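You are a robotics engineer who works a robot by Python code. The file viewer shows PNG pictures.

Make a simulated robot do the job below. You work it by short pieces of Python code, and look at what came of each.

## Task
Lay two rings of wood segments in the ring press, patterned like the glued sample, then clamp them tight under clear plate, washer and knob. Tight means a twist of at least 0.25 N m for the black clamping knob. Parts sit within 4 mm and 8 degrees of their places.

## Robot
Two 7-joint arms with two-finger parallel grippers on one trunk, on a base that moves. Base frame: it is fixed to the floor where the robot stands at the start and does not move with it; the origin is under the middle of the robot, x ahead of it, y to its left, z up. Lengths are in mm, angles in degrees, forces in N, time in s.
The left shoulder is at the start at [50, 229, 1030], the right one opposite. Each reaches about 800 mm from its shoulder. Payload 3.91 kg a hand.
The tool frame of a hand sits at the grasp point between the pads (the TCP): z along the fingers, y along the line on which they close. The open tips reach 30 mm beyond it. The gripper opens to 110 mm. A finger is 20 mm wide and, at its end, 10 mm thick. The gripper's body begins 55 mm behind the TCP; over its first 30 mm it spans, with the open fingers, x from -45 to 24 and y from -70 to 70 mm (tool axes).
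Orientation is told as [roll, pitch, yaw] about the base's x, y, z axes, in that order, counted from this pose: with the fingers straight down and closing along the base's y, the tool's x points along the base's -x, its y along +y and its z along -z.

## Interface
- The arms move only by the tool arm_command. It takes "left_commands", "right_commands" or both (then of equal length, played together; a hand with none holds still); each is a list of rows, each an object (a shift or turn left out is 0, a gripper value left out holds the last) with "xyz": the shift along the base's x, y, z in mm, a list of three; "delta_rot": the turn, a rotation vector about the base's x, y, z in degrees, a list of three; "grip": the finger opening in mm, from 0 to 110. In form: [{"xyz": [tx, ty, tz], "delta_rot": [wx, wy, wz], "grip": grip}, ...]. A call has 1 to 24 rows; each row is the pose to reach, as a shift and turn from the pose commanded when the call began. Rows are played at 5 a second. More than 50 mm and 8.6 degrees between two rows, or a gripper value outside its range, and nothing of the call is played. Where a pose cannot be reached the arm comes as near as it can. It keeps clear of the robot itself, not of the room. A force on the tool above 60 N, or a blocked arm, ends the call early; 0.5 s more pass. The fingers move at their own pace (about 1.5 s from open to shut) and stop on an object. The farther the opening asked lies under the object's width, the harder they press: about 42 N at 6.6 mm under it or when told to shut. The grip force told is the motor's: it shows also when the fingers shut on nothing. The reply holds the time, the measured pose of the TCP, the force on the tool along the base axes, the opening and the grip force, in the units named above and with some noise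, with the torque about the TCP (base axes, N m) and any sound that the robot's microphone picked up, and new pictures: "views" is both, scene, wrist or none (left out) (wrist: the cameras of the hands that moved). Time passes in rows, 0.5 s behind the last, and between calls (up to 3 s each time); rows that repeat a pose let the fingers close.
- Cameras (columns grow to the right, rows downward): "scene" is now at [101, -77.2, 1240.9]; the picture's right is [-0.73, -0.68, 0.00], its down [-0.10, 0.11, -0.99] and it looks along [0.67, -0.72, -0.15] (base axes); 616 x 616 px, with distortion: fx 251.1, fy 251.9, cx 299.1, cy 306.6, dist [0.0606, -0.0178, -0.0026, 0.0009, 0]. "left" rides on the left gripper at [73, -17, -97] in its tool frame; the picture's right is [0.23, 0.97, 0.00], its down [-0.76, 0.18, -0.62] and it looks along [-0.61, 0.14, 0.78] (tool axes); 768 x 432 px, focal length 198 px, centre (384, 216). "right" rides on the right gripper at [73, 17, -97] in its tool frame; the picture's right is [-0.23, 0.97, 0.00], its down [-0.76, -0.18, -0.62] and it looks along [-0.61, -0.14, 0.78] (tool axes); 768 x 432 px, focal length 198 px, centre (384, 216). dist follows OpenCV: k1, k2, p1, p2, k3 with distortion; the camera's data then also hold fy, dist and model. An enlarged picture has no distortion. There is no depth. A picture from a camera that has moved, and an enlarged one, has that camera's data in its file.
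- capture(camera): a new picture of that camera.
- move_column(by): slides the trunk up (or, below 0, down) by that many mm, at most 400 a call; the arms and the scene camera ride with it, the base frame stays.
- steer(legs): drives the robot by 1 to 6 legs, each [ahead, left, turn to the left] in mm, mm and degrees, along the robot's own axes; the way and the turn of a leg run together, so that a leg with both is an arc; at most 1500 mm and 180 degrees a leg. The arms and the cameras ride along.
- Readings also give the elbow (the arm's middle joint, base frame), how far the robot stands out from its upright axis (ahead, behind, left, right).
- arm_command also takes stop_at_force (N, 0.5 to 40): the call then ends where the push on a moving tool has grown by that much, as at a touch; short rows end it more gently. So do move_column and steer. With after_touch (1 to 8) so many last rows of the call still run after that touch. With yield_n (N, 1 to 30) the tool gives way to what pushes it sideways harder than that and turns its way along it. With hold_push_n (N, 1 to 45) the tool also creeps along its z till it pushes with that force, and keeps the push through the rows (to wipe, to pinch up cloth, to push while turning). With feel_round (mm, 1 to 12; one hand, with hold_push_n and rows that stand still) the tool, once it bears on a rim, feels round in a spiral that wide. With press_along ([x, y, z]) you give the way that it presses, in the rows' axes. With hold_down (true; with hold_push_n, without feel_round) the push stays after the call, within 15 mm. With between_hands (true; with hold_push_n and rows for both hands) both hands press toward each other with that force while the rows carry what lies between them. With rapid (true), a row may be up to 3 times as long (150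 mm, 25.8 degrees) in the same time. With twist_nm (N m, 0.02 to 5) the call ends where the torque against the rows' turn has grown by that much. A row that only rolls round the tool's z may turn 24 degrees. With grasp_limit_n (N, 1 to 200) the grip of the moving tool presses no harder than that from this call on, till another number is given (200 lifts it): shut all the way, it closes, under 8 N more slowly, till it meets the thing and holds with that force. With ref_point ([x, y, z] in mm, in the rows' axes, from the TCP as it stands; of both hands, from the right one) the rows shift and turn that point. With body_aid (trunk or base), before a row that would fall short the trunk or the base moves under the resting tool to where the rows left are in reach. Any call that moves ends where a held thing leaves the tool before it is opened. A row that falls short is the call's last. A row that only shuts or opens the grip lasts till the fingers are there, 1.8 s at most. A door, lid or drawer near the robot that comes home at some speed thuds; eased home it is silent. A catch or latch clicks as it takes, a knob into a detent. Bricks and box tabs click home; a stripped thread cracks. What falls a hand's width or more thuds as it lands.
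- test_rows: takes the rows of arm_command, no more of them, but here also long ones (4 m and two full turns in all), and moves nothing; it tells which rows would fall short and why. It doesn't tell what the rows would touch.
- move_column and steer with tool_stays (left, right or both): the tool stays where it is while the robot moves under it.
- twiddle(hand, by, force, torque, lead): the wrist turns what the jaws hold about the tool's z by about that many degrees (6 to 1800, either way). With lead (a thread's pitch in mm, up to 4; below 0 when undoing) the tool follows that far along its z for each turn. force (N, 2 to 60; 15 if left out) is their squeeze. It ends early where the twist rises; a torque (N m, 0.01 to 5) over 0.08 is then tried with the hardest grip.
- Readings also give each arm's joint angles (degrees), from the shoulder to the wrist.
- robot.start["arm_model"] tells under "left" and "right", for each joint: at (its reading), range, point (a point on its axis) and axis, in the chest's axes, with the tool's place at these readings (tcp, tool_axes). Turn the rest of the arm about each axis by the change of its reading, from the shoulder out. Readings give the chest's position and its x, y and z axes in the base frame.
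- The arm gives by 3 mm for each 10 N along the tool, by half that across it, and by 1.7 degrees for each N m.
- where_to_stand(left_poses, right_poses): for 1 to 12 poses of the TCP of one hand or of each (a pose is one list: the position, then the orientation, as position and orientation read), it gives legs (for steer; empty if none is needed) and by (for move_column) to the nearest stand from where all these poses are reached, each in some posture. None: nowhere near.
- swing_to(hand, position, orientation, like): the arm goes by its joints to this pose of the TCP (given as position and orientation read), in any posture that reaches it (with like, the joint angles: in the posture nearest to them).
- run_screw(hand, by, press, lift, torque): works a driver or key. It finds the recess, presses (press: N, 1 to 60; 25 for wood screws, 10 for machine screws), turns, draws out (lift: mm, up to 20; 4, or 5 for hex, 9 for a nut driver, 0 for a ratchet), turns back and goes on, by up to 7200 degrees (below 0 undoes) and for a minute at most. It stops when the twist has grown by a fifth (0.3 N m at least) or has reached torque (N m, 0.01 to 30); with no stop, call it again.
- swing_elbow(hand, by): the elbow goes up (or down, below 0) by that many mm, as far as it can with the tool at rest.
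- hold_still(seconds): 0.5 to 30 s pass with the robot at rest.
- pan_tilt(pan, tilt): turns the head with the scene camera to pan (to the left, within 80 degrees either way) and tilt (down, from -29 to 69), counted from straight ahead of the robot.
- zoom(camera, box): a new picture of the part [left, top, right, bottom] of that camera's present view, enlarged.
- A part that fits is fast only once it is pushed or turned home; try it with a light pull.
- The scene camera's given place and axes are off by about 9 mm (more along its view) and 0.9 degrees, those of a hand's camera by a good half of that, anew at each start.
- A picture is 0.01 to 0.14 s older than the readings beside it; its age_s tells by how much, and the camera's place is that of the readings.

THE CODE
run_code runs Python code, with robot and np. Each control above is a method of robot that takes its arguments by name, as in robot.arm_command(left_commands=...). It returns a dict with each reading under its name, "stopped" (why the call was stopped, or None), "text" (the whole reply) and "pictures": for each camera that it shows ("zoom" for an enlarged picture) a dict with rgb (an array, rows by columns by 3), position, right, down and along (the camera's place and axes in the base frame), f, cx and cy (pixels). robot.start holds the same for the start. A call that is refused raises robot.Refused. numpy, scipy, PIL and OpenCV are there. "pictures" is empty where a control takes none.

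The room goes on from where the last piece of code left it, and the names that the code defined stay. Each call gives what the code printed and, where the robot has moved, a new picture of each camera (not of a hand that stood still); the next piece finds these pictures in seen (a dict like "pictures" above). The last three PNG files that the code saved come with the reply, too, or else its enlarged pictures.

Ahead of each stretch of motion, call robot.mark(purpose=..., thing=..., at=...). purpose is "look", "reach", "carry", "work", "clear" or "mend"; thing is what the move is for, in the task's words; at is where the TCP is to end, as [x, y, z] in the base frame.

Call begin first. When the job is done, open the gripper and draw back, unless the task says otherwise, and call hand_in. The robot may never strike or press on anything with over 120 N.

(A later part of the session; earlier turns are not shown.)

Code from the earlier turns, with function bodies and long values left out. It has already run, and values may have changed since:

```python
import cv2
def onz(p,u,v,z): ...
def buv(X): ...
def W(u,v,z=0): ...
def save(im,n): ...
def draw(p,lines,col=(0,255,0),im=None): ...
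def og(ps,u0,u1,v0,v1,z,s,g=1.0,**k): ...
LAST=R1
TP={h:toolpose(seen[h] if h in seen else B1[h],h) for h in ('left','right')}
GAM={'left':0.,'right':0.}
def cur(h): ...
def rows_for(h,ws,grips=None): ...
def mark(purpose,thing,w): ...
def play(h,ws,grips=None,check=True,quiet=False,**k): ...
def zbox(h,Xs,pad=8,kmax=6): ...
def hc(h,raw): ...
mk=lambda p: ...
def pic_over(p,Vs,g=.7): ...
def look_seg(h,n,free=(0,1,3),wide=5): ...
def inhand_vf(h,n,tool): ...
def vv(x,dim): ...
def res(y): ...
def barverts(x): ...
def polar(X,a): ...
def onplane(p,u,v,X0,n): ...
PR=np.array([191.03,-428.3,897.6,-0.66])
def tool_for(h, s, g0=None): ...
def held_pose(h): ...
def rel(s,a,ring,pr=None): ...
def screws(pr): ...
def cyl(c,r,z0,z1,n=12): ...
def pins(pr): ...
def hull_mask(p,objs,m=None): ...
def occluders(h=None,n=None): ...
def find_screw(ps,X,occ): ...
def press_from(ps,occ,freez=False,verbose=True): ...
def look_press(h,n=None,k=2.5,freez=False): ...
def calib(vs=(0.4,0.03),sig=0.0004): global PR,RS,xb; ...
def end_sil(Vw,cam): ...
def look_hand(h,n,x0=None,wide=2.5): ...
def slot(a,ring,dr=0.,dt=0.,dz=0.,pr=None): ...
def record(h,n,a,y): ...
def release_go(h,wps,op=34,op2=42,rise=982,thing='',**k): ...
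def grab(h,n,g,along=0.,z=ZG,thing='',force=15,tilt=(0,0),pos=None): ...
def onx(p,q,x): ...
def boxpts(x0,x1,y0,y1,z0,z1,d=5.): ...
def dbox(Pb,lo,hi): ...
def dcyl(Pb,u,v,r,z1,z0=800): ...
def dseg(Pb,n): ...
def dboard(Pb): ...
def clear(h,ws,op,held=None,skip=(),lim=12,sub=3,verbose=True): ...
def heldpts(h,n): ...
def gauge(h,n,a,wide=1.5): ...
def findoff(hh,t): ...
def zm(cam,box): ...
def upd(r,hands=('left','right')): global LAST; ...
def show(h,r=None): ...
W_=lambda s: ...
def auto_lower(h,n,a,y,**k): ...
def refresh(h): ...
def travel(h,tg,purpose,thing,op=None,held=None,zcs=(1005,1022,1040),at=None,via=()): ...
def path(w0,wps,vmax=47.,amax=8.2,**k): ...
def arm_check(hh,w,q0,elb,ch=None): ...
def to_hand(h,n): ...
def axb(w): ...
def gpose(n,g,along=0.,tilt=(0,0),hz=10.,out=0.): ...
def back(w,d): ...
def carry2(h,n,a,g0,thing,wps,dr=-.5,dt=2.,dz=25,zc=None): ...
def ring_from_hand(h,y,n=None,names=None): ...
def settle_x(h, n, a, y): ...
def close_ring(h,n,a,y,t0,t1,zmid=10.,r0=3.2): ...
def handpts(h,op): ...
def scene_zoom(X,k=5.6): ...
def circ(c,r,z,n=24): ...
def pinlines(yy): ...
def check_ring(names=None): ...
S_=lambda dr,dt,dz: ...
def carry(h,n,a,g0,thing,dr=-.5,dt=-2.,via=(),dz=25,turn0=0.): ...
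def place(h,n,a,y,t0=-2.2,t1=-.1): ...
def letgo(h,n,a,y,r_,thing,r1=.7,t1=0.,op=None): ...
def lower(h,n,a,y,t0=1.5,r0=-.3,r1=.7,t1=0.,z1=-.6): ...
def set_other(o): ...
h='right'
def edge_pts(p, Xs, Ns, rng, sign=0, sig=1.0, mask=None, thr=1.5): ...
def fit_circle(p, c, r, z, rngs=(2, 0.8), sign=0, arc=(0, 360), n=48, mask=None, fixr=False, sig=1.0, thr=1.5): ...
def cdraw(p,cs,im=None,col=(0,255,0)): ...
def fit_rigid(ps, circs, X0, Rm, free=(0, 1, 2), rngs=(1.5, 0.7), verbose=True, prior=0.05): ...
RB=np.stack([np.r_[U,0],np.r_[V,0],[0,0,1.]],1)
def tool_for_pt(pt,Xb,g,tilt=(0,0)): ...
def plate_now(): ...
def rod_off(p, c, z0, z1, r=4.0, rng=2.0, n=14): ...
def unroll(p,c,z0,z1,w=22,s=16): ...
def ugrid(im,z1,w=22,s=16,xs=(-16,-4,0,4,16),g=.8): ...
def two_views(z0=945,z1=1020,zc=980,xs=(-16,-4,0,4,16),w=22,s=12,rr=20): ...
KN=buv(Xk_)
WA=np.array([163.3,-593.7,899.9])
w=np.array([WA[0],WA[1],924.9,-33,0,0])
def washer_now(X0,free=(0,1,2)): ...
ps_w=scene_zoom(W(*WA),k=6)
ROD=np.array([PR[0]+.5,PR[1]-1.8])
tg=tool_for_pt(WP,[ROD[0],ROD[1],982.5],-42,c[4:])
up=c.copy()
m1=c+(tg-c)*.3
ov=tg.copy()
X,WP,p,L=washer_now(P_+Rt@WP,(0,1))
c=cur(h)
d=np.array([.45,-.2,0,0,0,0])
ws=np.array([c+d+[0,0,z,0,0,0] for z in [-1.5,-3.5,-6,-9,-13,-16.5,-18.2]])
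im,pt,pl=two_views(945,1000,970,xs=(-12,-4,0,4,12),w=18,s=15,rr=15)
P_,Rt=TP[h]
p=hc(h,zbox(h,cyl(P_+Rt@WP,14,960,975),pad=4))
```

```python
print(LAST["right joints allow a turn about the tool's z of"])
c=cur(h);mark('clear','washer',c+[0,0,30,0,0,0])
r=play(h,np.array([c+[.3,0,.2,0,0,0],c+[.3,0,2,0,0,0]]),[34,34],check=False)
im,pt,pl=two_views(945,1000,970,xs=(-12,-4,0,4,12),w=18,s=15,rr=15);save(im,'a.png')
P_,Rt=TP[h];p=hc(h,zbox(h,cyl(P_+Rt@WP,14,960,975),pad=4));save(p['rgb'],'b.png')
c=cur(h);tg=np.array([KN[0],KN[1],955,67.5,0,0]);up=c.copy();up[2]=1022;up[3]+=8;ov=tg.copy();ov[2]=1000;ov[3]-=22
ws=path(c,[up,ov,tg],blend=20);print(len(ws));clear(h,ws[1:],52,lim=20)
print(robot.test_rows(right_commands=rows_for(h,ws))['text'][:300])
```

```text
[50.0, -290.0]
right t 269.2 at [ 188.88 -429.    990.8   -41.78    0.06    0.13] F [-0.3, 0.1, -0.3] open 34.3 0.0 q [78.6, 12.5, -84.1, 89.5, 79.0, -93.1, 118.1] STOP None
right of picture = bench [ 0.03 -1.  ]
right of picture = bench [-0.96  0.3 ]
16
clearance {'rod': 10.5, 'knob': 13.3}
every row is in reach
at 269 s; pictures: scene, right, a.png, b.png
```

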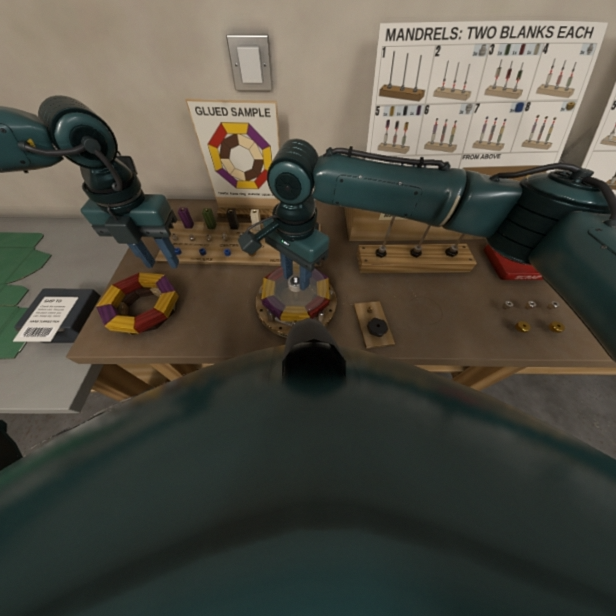

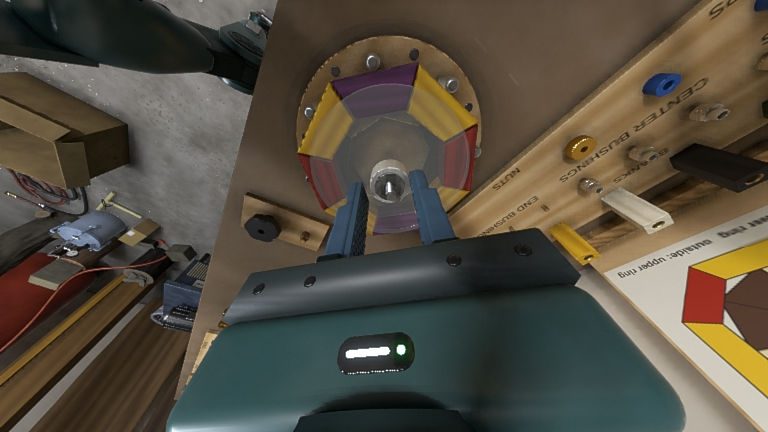

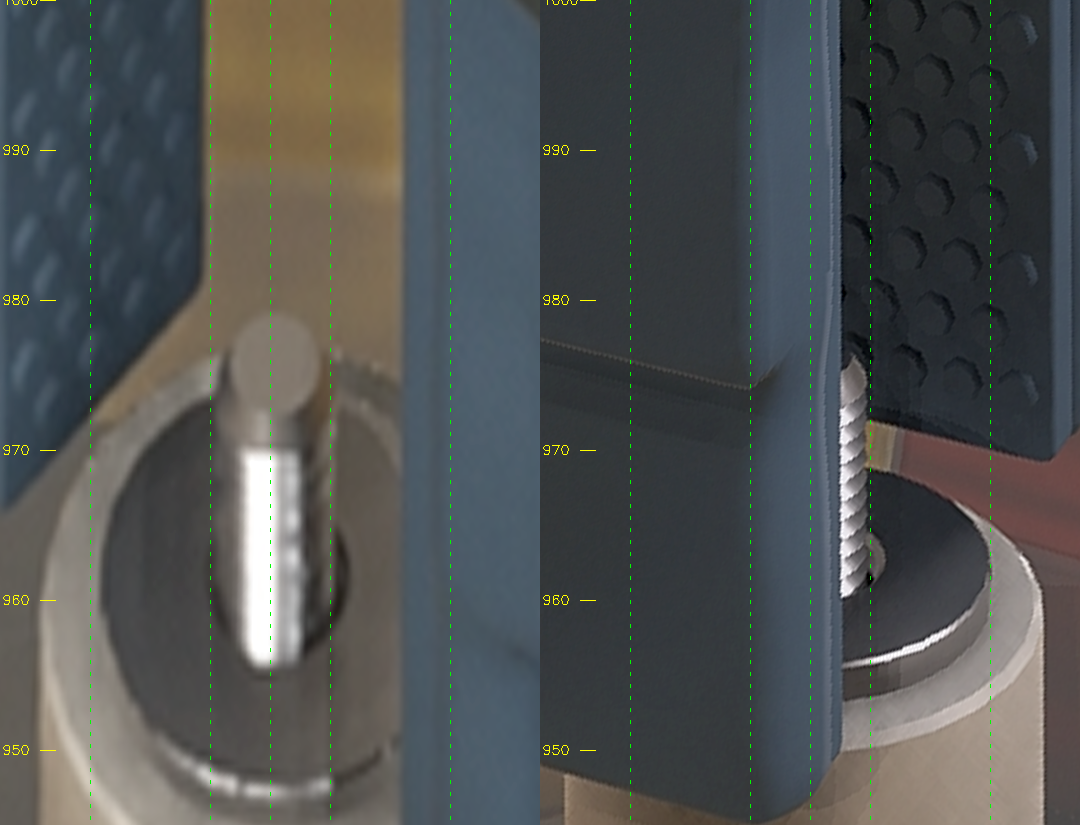

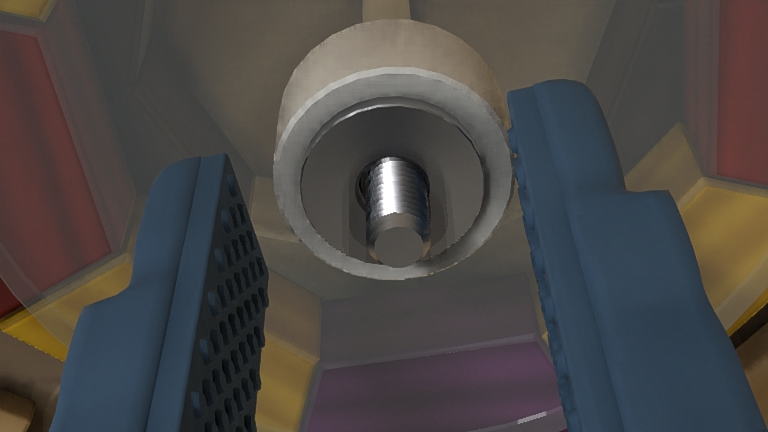

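```python
mark('reach','black clamping knob',np.r_[KN[:2],929]);r=play(h,ws,[None]*3+[53]*(len(ws)-3))
pk2=hc(h,zbox(h,cyl(W(*KN),24,888,912),pad=4));save((255*(pk2['rgb']/255.)**.6).astype(np.uint8),'a.png')
save(og([pk2],KN[0]-26,KN[0]+26,KN[1]-26,KN[1]+26,KN[2],14,g=.6),'b.png')
plk=hc('left',zbox('left',cyl(W(*KN),24,888,912),pad=4));save(ugrid(unroll(plk,KN,875,935,w=26,s=11)[0],935,w=26,s=11,xs=(-20,-10,0,10,20),g=.6),'c.png')
```

```text
right t 272.7 at [ 111.1  -598.18  955.1    67.45    0.1     0.25] F [0.9, -0.3, -0.3] open 53.4 0.2 q [75.4, 47.1, -89.7, 121.6, 76.3, -86.4, 7.6] STOP None
at 273 s; pictures: scene, right, a.png, b.png, c.png
```

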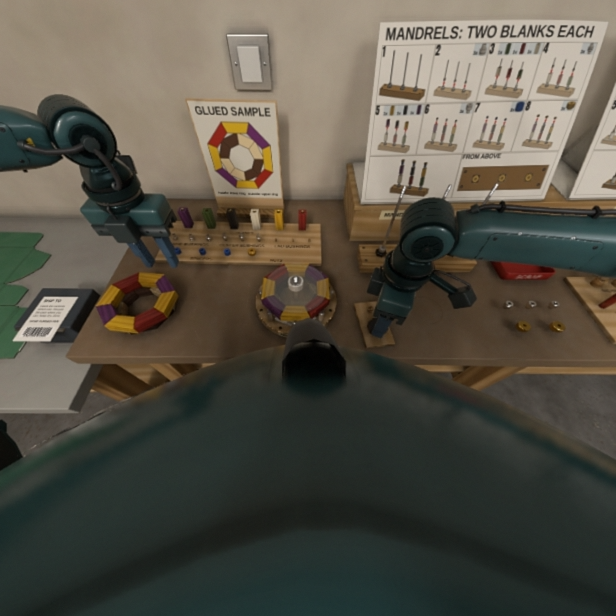

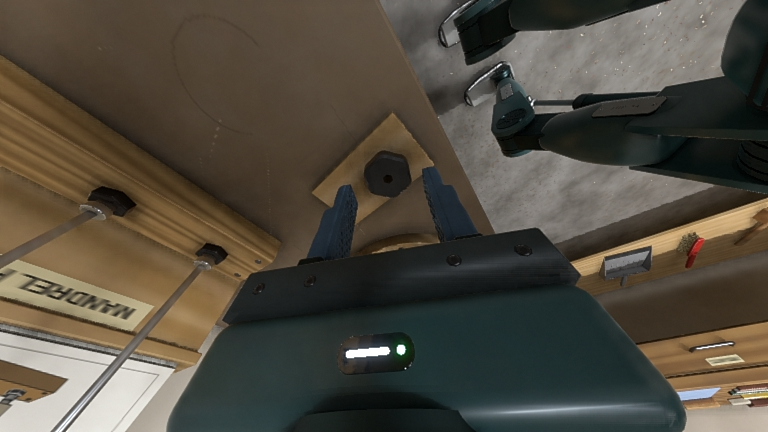

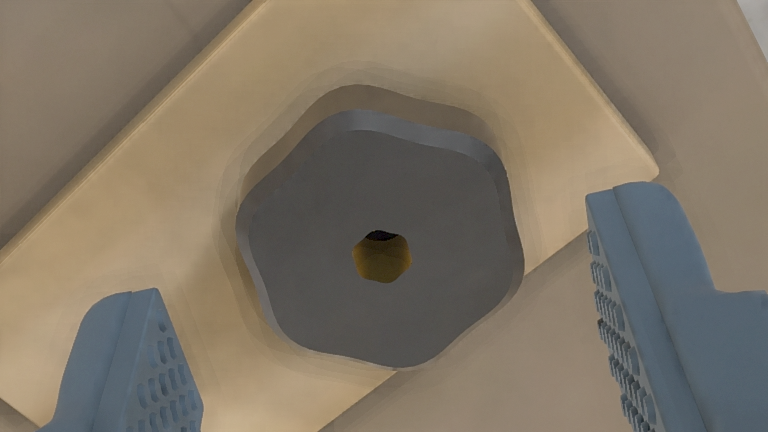

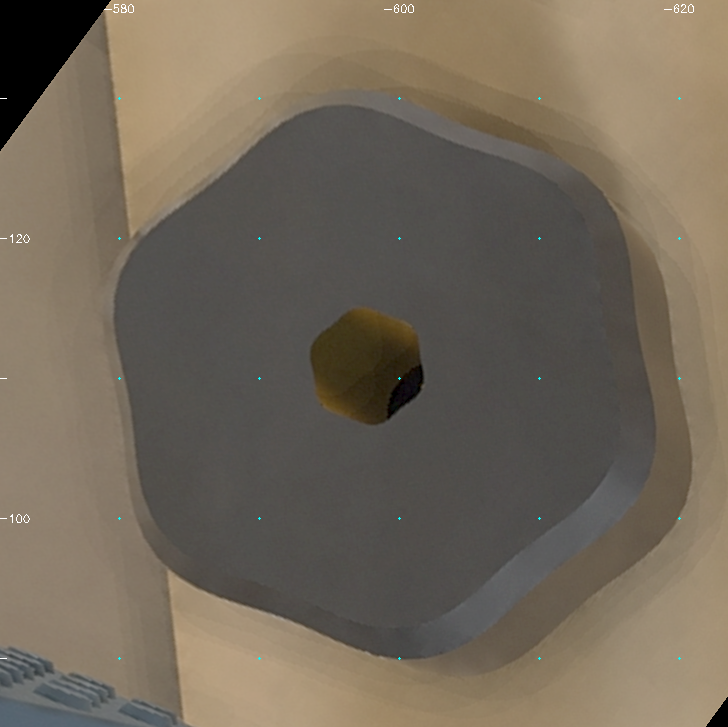

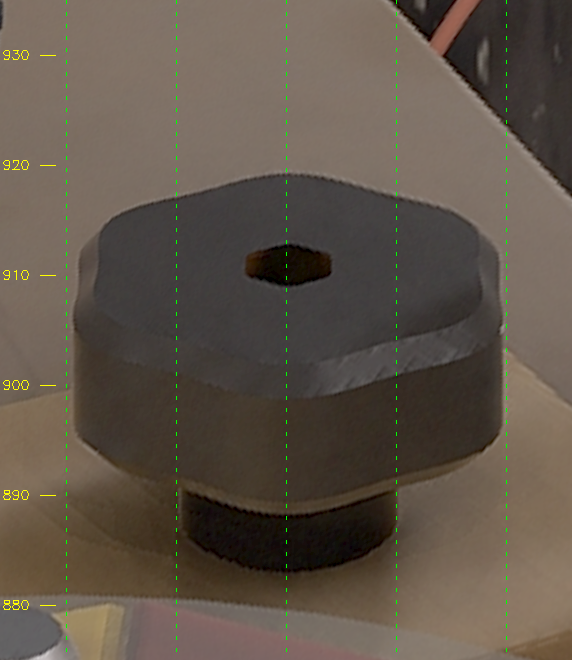

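```python
KN=np.array([110.9,-597.65,911.2])
w=np.array([KN[0],KN[1],927.5,66.5,0,0])
r=grab(h,'R1',None,pos=w,thing='black clamping knob',force=30)
def knob_now(X0):
    p=hc(h,zbox(h,cyl(X0,22,X0[2]-12,X0[2]),pad=4));B=buv(X0)
    x,e,m,q=fit_circle(p,B,4.0,B[2],rngs=(1.5,1),sign=0,thr=.5);Q=np.array([buv(onz(p,*k,B[2]))[:2] for k in q]);X=W(x[0],x[1],B[2])
    hp=p['tool'][1].T@(X-p['tool'][0]);print('knob',x,e,m,'in hand',hp);return X,hp,p,og([p],B[0]-26,B[0]+26,B[1]-26,B[1]+26,B[2],14,g=.6)
X,KP,p,im=knob_now(W(*KN));save(im,'a.png')
plk=hc('left',zbox('left',cyl(W(*KN),24,888,912),pad=4));save(ugrid(unroll(plk,KN,875,935,w=32,s=11)[0],935,w=32,s=11,xs=(-20,-10,0,10,20),g=.6),'c.png')
```

```text
right t 274.3 at [ 111.73 -597.67  927.2    66.65   -0.07   -0.1 ] F [0.1, -0.1, 0.5] open 40.1 20.7 q [74.3, 46.5, -93.2, 120.2, 73.2, -83.0, 8.5] STOP None
knob [ 111.72 -597.77    4.07] 0.1245860643687493 48 in hand [ 0.08 -0.   16.  ]
at 274 s; pictures: scene, right, a.png, c.png
```

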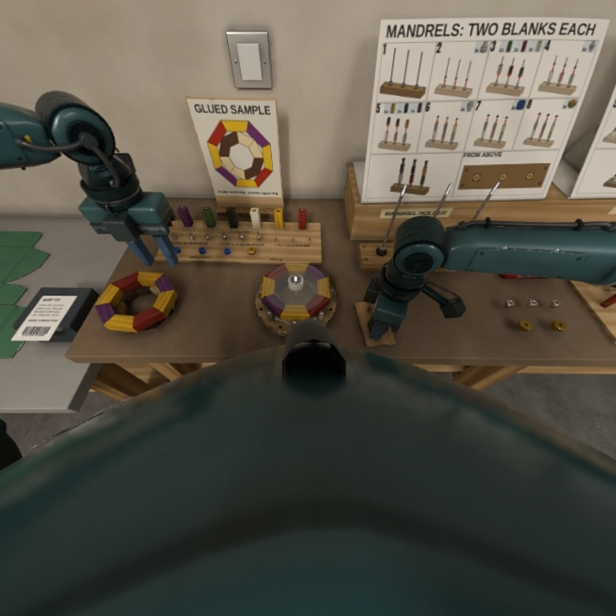

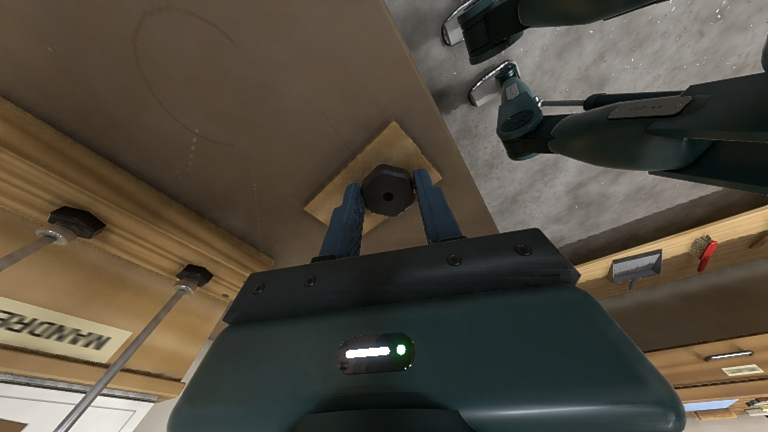

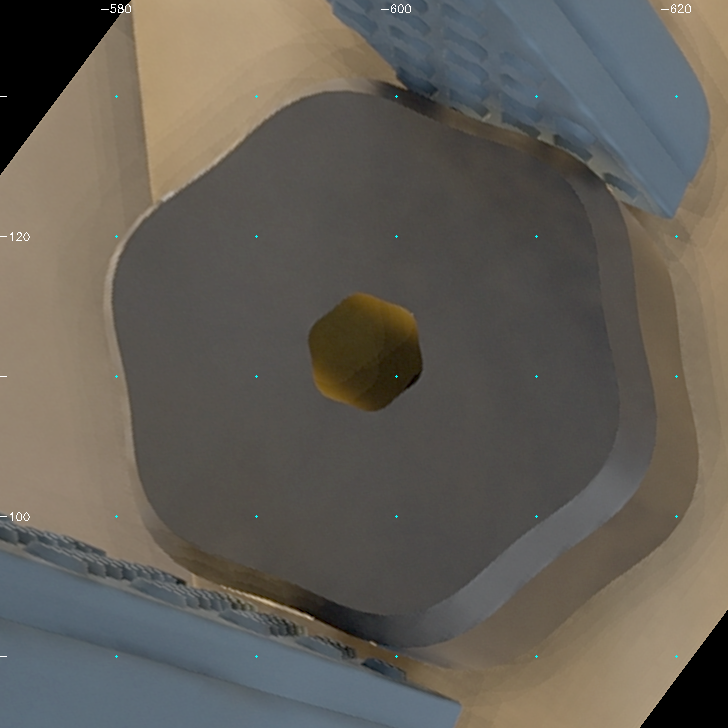

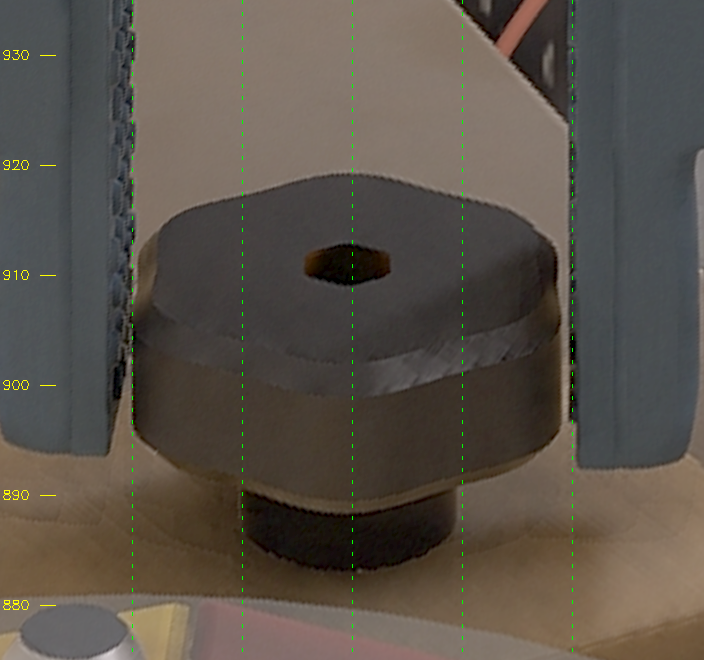

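```python
c=cur(h);tg=tool_for_pt(KP,[ROD[0],ROD[1]+.5,1004.3],207.6);up=c.copy();up[2]=975;m1=c+(tg-c)*.3;m1[2]=1026;ov=tg.copy();ov[2]=1036;ov[3]-=10
ws=path(c,[up,m1,ov,tg],blend=18,ease=(2.2,2.5));print(len(ws),ws[:3])
t=np.linspace(0,2*np.pi,24);held=np.vstack([np.c_[r*np.cos(t),r*np.sin(t),0*t+z] for r,z in ((10,40),(5,40),(21,29))])
clear(h,ws[2:],41,held,lim=25,skip=['washer','knob'])
print(robot.test_rows(right_commands=rows_for(h,ws))['text'][:300])
mark('carry','black clamping knob',tool_for_pt(KP,[ROD[0],ROD[1],998],207.6));r=play(h,ws)
P_,Rt=TP[h];X,KP,p,im=knob_now(P_+Rt@KP);save(im,'b.png')
im,pt,pl=two_views(950,1020,980,xs=(-20,-10,-4,0,4,10,20),w=24,s=12,rr=22);save(im,'a.png')
```

```text
21 [[ 111.73 -597.67  937.5    66.65   -0.07   -0.1 ]
 [ 111.97 -597.15  968.37   67.08   -0.07   -0.1 ]
 [ 116.27 -587.92  984.82   74.79   -0.07   -0.1 ]]
clearance {'rod': 3.3}
every row is in reach
right t 278.9 at [ 190.35 -427.95 1022.1   207.4     0.02   -0.03] F [0.4, 0.0, 1.1] open 39.9 25.1 q [87.2, 12.5, -88.7, 89.6, 87.3, -90.6, -130.3] STOP None
knob [ 190.45 -427.95    4.05] 0.12797423012589948 48 in hand [ 0.08  0.05 16.  ]
right of picture = bench [ 0.03 -1.  ]
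right of picture = bench [-0.96  0.3 ]
at 279 s; pictures: scene, right, b.png, a.png
```

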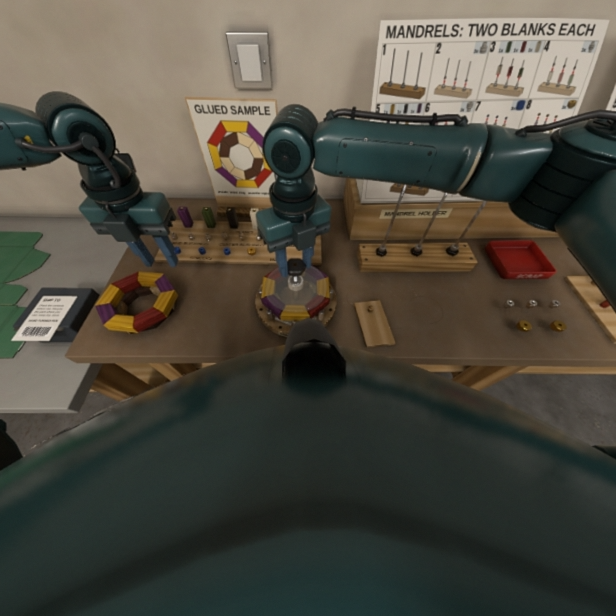

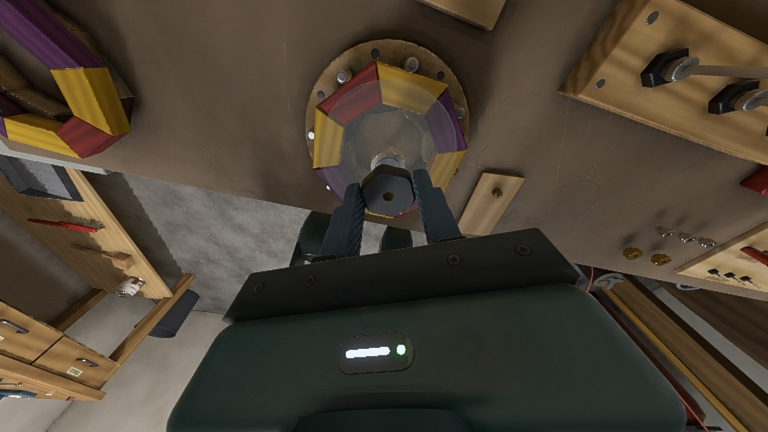

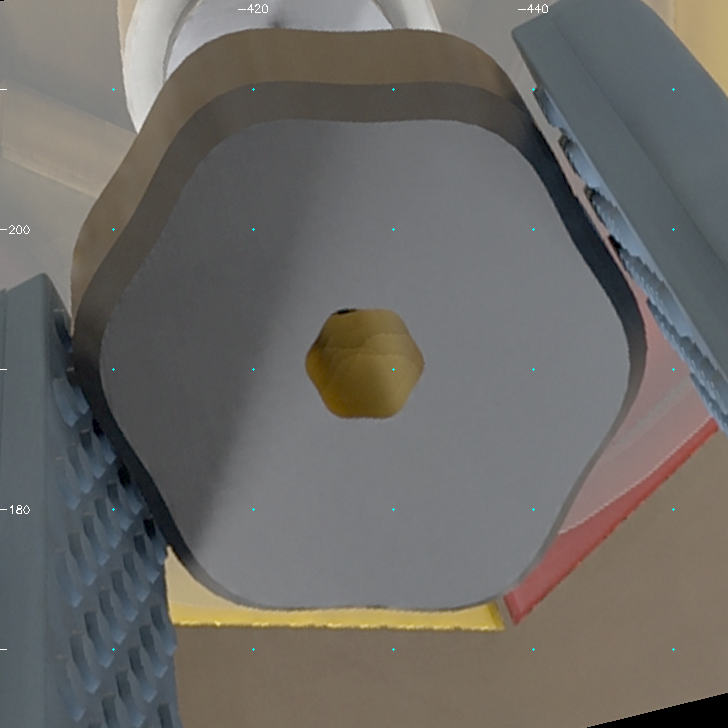

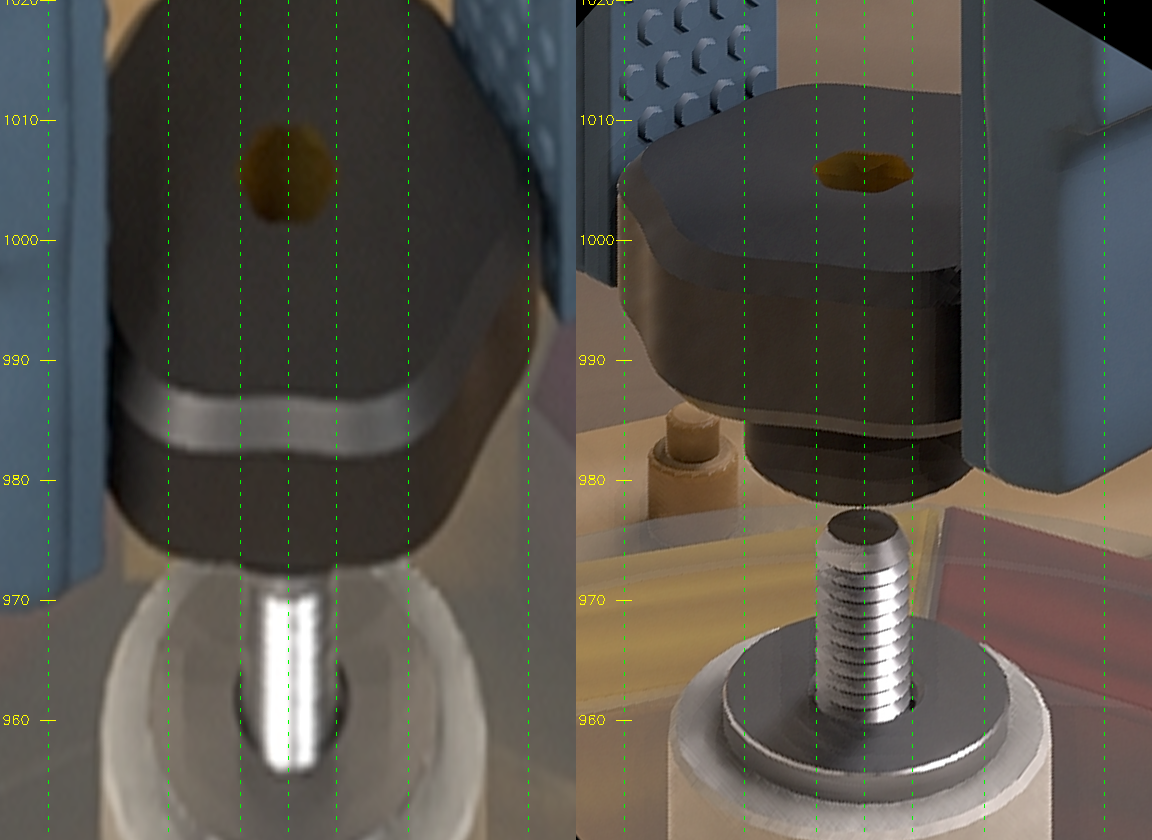

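```python
c=cur(h);d=np.array([-.15,-.2,0,0,0,0])
ws=np.array([c+d+[0,0,z,0,0,0] for z in [-2,-4,-5.5,-7,-8.2,-9.4,-10.6,-11.8,-13,-14.2]])
r=play(h,ws,stop_at_force=3);print(r['text'][:900])
im,pt,pl=two_views(950,1020,980,xs=(-20,-10,-4,0,4,10,20),w=24,s=12,rr=22);save(im,'a.png')
```

```text
right t 281.2 at [ 189.7  -426.94 1007.6   207.35    0.09   -0.03] F [0.1, 0.5, -0.4] open 39.9 25.1 q [85.8, 12.6, -89.5, 89.6, 85.9, -89.4, -130.1] STOP None
t: 281.2
left_position: [782.4, -474.3, 1029.7]
left_orientation: [0.0, -0.2, 147.3]
left_ft_force: [0.4, -0.1, 1.2]
left_torque: [0.0, -0.01, 0.02]
left_opening: 35.4
left_gripper_force: 0.0
left_joint angles: [105.6, 54.8, -110.8, 104.3, -83.1, 80.4, 46.8]
left_elbow: [710.5, -186.6, 1266.4]
right_position: [637.6, -685.0, 1007.6]
right_orientation: [0.0, 0.1, 174.8]
right_ft_force: [0.1, 0.5, -0.4]
right_torque: [0.0, -0.02, 0.03]
right_opening: 39.9
right_gripper_force: 25.1
right_joint angles: [85.8, 12.6, -89.5, 89.6, 85.9, -89.4, -130.1]
right_elbow: [410.2, -882.1, 1202.2]
right joints allow a turn about the tool's z of: [310.0, -40.0]
trunk travel left (down, up): [-445.0, 58.0]
robot x, y, heading: [256.7, -458.8, -32.5]
stands out: [555.0, 295.0, 541.0, 331.0]
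chest position: [256.4, -459.9, 1223.1]
chest axes: [[0.8449, -0.5349, 0.0], [0.5349, 0.8449, 0.0], [0.0, 0.0, 1.0]]
h
right of picture = bench [ 0.03 -1.  ]
right of picture = bench [-0.96  0.3 ]
at 281 s; pictures: scene, right, a.png
```

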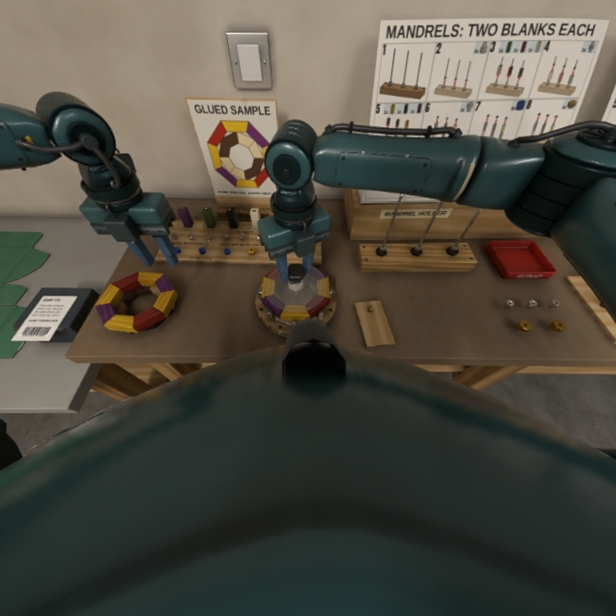

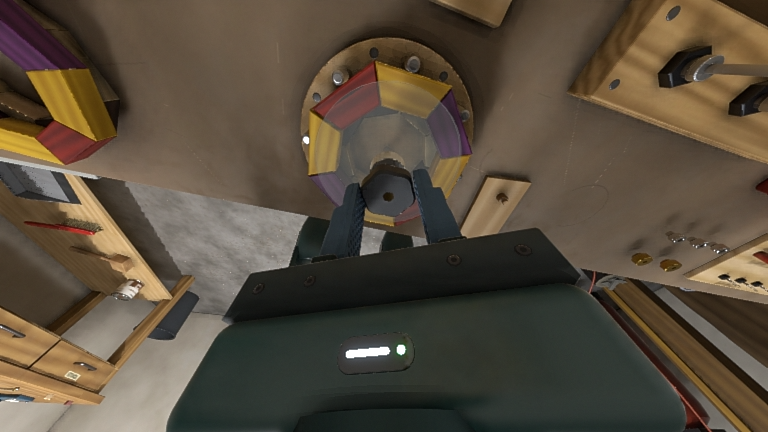

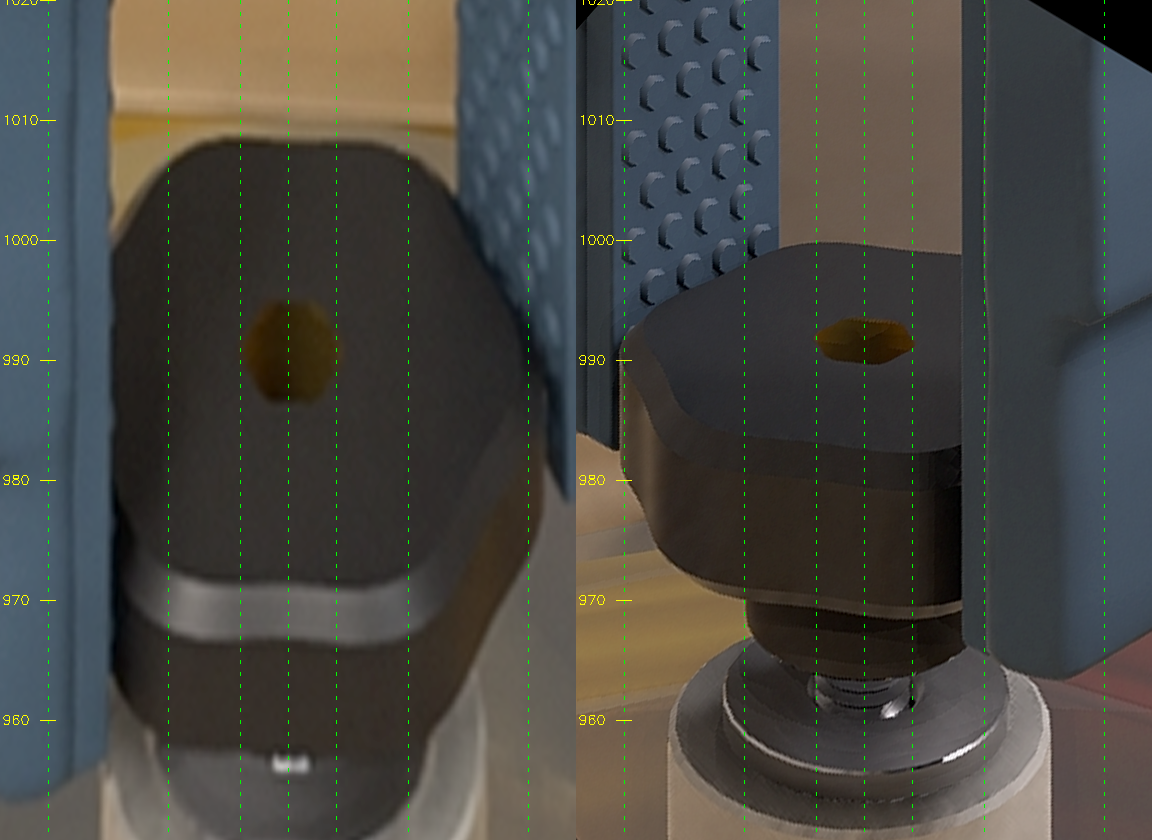

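```python
c=cur(h)
ws=np.array([c+[0,0,z,0,0,0] for z in [-1,-2,-3,-4,-5,-6,-7]])
r=play(h,ws,stop_at_force=3);print(r['right_torque'])
def kview():
    pl=hc('left',zbox('left',cyl(W(*PR[:3]),22,955,1000),pad=4));im,nn=unroll(pl,PR,950,1005,w=26,s=16);return ugrid(im,1005,w=26,s=16,xs=(-20,-10,0,10,20),g=.6)
save(kview(),'a.png')
```

```text
right t 282.5 at [ 190.63 -428.95 1007.2   207.27    0.21   -0.  ] F [0.8, -0.6, -0.3] open 39.9 24.5 q [85.7, 12.6, -89.5, 89.5, 85.8, -89.4, -130.2] STOP stopped in row 4 (right hand): the force on the tool changed by as much as was asked; the commanded pose now lies on the row's line, as far along as the tool got
[0.02, 0.0, 0.05]
at 283 s; pictures: scene, a.png
```

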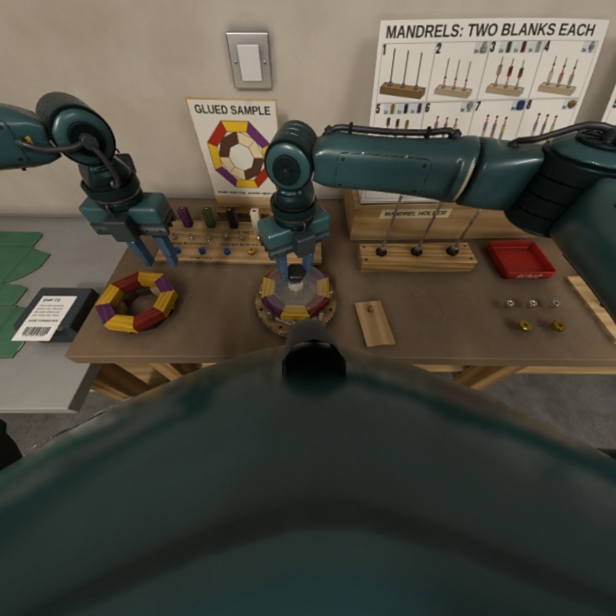

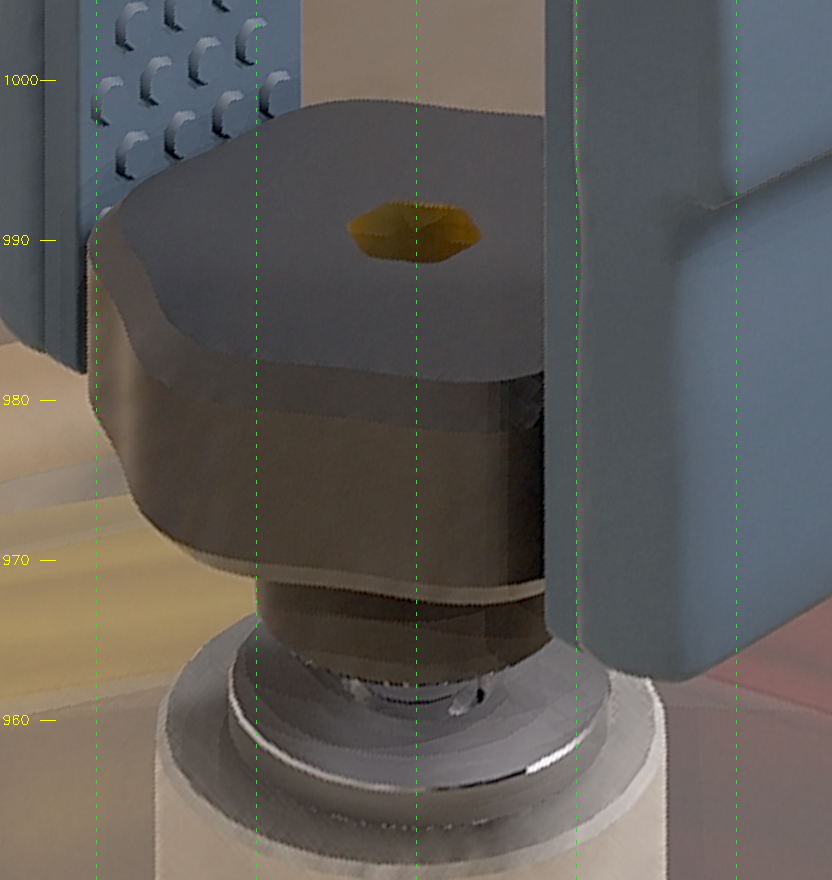

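```python
c=cur(h);mark('work','black clamping knob',c+[0,0,-4.7,0,0,0])
angs=np.cumsum([0,10,20]+[23.5]*10+[15,8])
rows=[{'xyz':[0,0,0],'delta_rot':[0,0,-float(t)]} for t in angs]
print(robot.test_rows(right_commands=rows)['text'][:300])
r=robot.arm_command(right_commands=rows,hold_push_n=4,twist_nm=.3);GAM[h]=c[3]-angs[-1];upd(r,[h]);show(h);print(r['right_torque'],r["right joints allow a turn about the tool's z of"]);print(r['text'][-600:])
save(kview(),'a.png')
```

```text
every row is in reach
right t 286.3 at [ 190.25 -427.06 1005.9   -80.73    0.1     0.12] F [-0.2, 0.9, 4.2] open 39.9 24.6 q [68.7, 9.2, -68.4, 89.3, 67.9, -106.4, 153.7] STOP None
[0.02, 0.01, 0.06] [20.0, -330.0]
 [-0.2, 0.1, -113.1]
right_ft_force: [-0.2, 0.9, 4.2]
right_torque: [0.02, 0.01, 0.06]
right_opening: 39.9
right_gripper_force: 24.6
right_joint angles: [68.7, 9.2, -68.4, 89.3, 67.9, -106.4, 153.7]
right_elbow: [405.4, -863.0, 1117.8]
right joints allow a turn about the tool's z of: [20.0, -330.0]
trunk travel left (down, up): [-443.0, 60.0]
robot x, y, heading: [256.7, -458.8, -32.5]
stands out: [554.0, 295.0, 541.0, 324.0]
chest position: [256.2, -459.8, 1223.1]
chest axes: [[0.8449, -0.5348, 0.0003], [0.5348, 0.8449, 0.0], [-0.0003, 0.0002, 1.0]]
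head pan, tilt: [0.0, 55.1]
stops so far: 1
at 286 s; pictures: scene, right, a.png
```

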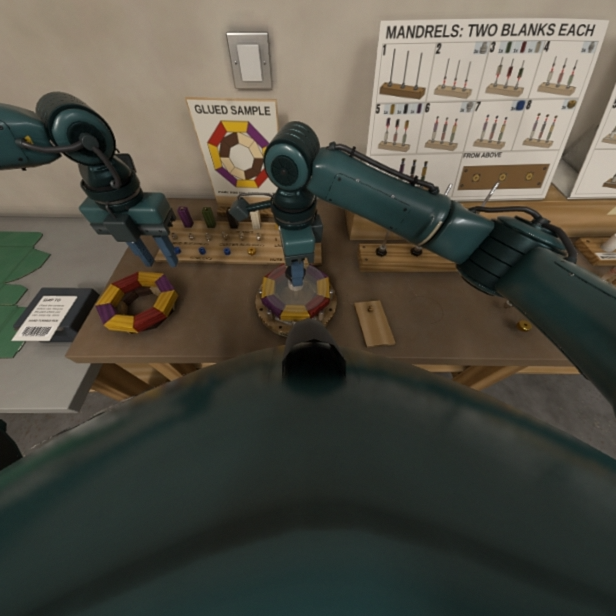

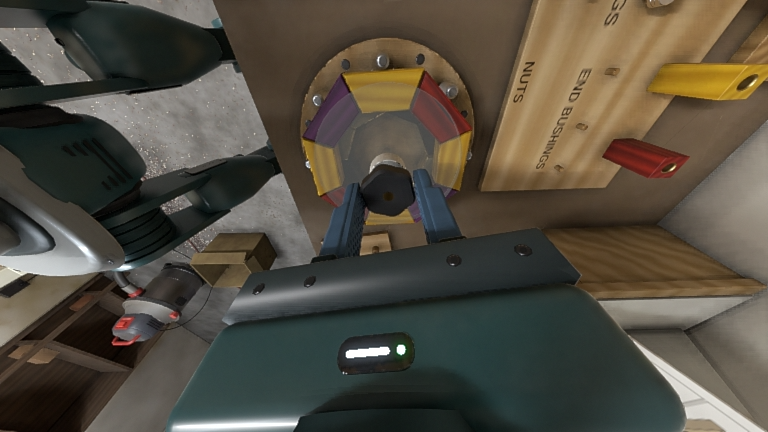

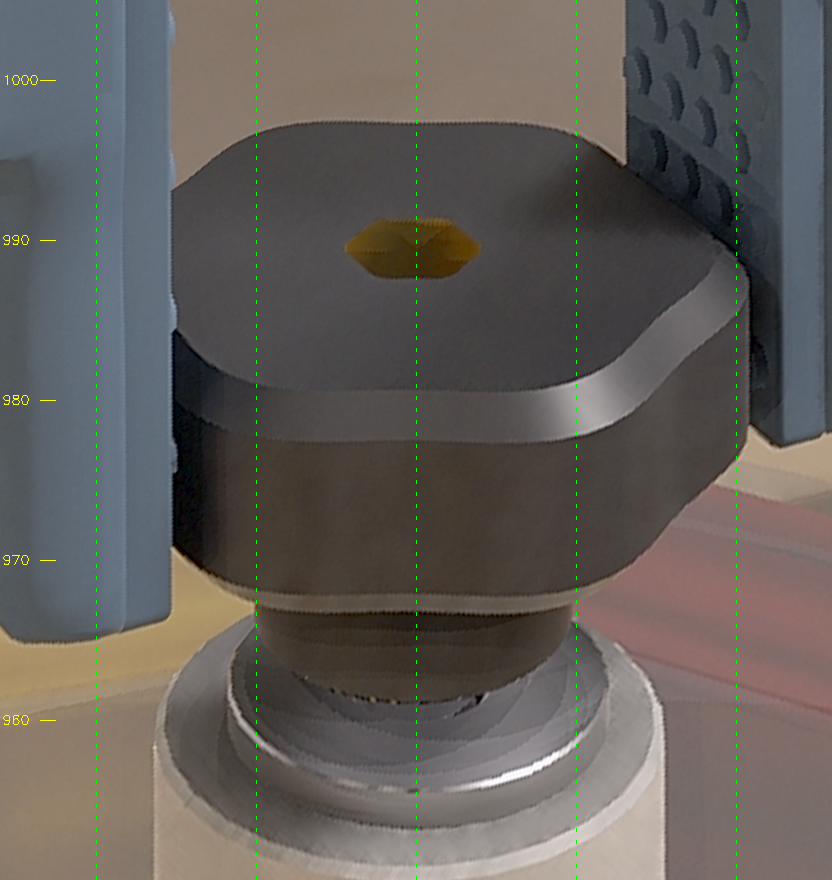

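```python
c=cur(h);mark('work','black clamping knob',c+[0,0,-3.6,0,0,0])
r=robot.twiddle(hand='right',by=1800,force=20,torque=.42,lead=1.25)
print(r['text']);GAM[h]=-80.73+(153.7-r['right_joint angles'][6]);upd(r,[h]);show(h)
save(kview(),'a.png')
```

```text
t: 345.8
left_position: [782.4, -474.3, 1029.7]
left_orientation: [0.0, -0.2, 147.3]
left_ft_force: [-1.1, 0.7, -0.7]
left_mean force: [-0.13, 0.02, 0.34]
left_torque: [-0.02, -0.02, 0.0]
left_opening: 35.4
left_gripper_force: 0.0
left_joint angles: [105.4, 54.8, -110.8, 104.3, -83.2, 80.2, 46.8]
left_elbow: [708.3, -187.6, 1269.0]
right_position: [636.8, -685.5, 1001.1]
right_orientation: [-0.1, -0.5, -113.9]
right_ft_force: [0.2, 0.1, -0.6]
right_mean force: [-0.24, 0.04, -0.07]
right_torque: [0.03, -0.01, 0.0]
right_opening: 60.9
right_gripper_force: 0.1
right_joint angles: [59.5, 4.7, -57.5, 89.1, 55.5, -115.2, 149.1]
right_elbow: [404.9, -831.5, 1076.4]
trunk travel left (down, up): [-443.0, 60.0]
robot x, y, heading: [256.7, -458.8, -32.5]
stands out: [555.0, 295.0, 541.0, 301.0]
chest position: [256.0, -457.6, 1225.4]
chest axes: [[0.8449, -0.5349, 0.0], [0.5349, 0.8449, 0.0], [0.0, 0.0, 1.0]]
head pan, tilt: [0.0, 55.1]
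stops so far: 1
fingers rolled: 900.0
strokes: 6
right t 345.8 at [ 189.29 -427.79 1001.1   -81.32   -0.3     0.08] F [0.2, 0.1, -0.6] open 60.9 0.1 q [59.5, 4.7, -57.5, 89.1, 55.5, -115.2, 149.1] STOP None
at 346 s; pictures: scene, right, a.png
```

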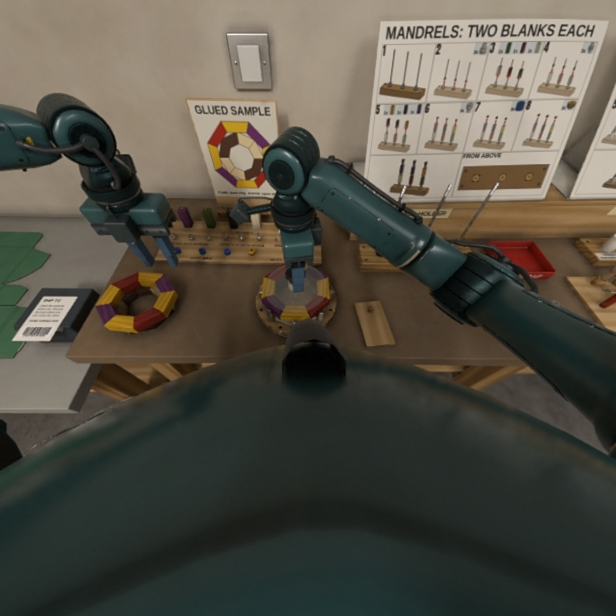

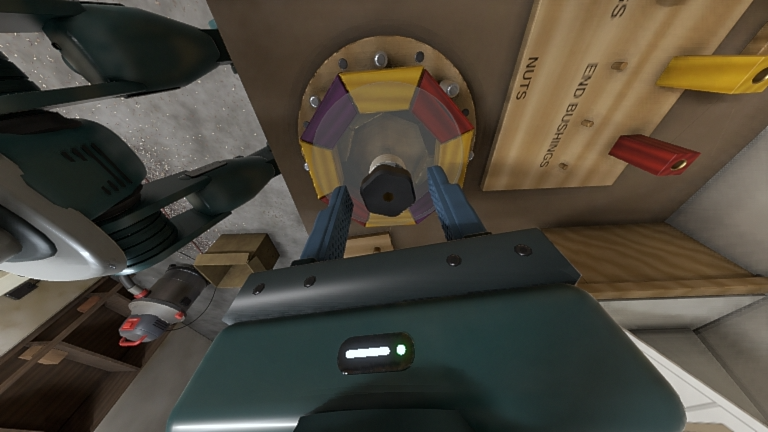

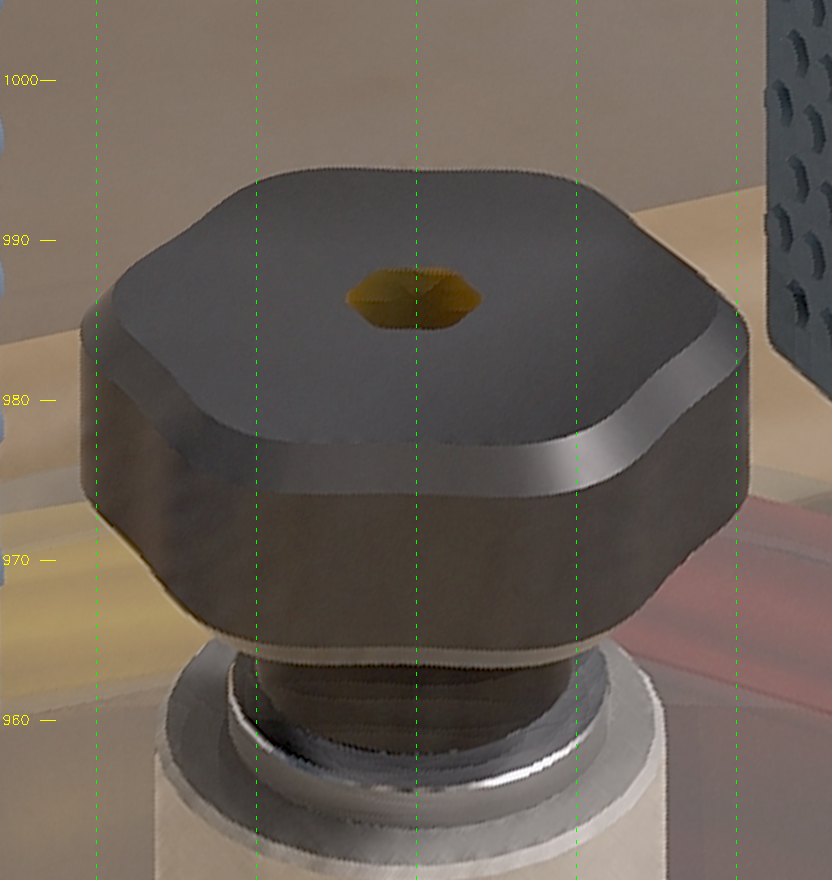

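```python
c=cur(h);mark('work','black clamping knob',c+[0,0,-1.2,0,0,0])
r=robot.twiddle(hand='right',by=900,force=20,torque=.42,lead=1.25)
print(r['text']);GAM[h]=-81.32+(149.1-r['right_joint angles'][6]);upd(r,[h]);show(h)
save(kview(),'a.png')
```

```text
t: 381.5
left_position: [782.4, -474.3, 1029.7]
left_orientation: [0.0, -0.2, 147.3]
left_ft_force: [0.5, 0.7, 0.7]
left_mean force: [-0.08, 0.01, 0.22]
left_torque: [0.0, 0.02, 0.02]
left_opening: 35.4
left_gripper_force: 0.2
left_joint angles: [105.4, 54.8, -110.8, 104.3, -83.2, 80.2, 46.8]
left_elbow: [708.3, -187.6, 1269.0]
right_position: [638.5, -685.6, 1000.9]
right_orientation: [-0.3, 0.2, -11.5]
right_ft_force: [0.2, 0.1, -0.1]
right_mean force: [-0.1, 0.03, -0.02]
right_torque: [0.03, -0.02, -0.01]
right_opening: 60.9
right_gripper_force: 0.1
right_joint angles: [64.6, 7.5, -64.3, 88.8, 62.7, -109.8, 49.9]
right_elbow: [404.9, -848.8, 1098.4]
trunk travel left (down, up): [-444.0, 59.0]
robot x, y, heading: [256.7, -458.8, -32.5]
stands out: [555.0, 295.0, 541.0, 315.0]
chest position: [256.0, -457.6, 1225.4]
chest axes: [[0.8449, -0.5349, 0.0], [0.5349, 0.8449, 0.0], [0.0, 0.0, 1.0]]
head pan, tilt: [0.0, 55.1]
stops so far: 1
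fingers rolled: 285.0
strokes: 4
stopped: the twist at the wrist rose to the torque asked for
right t 381.5 at [ 190.78 -426.96 1000.9    20.98   -0.45    0.01] F [0.2, 0.1, -0.1] open 60.9 0.1 q [64.6, 7.5, -64.3, 88.8, 62.7, -109.8, 49.9] STOP the twist at the wrist rose to the torque asked for
at 382 s; pictures: scene, right, a.png
```

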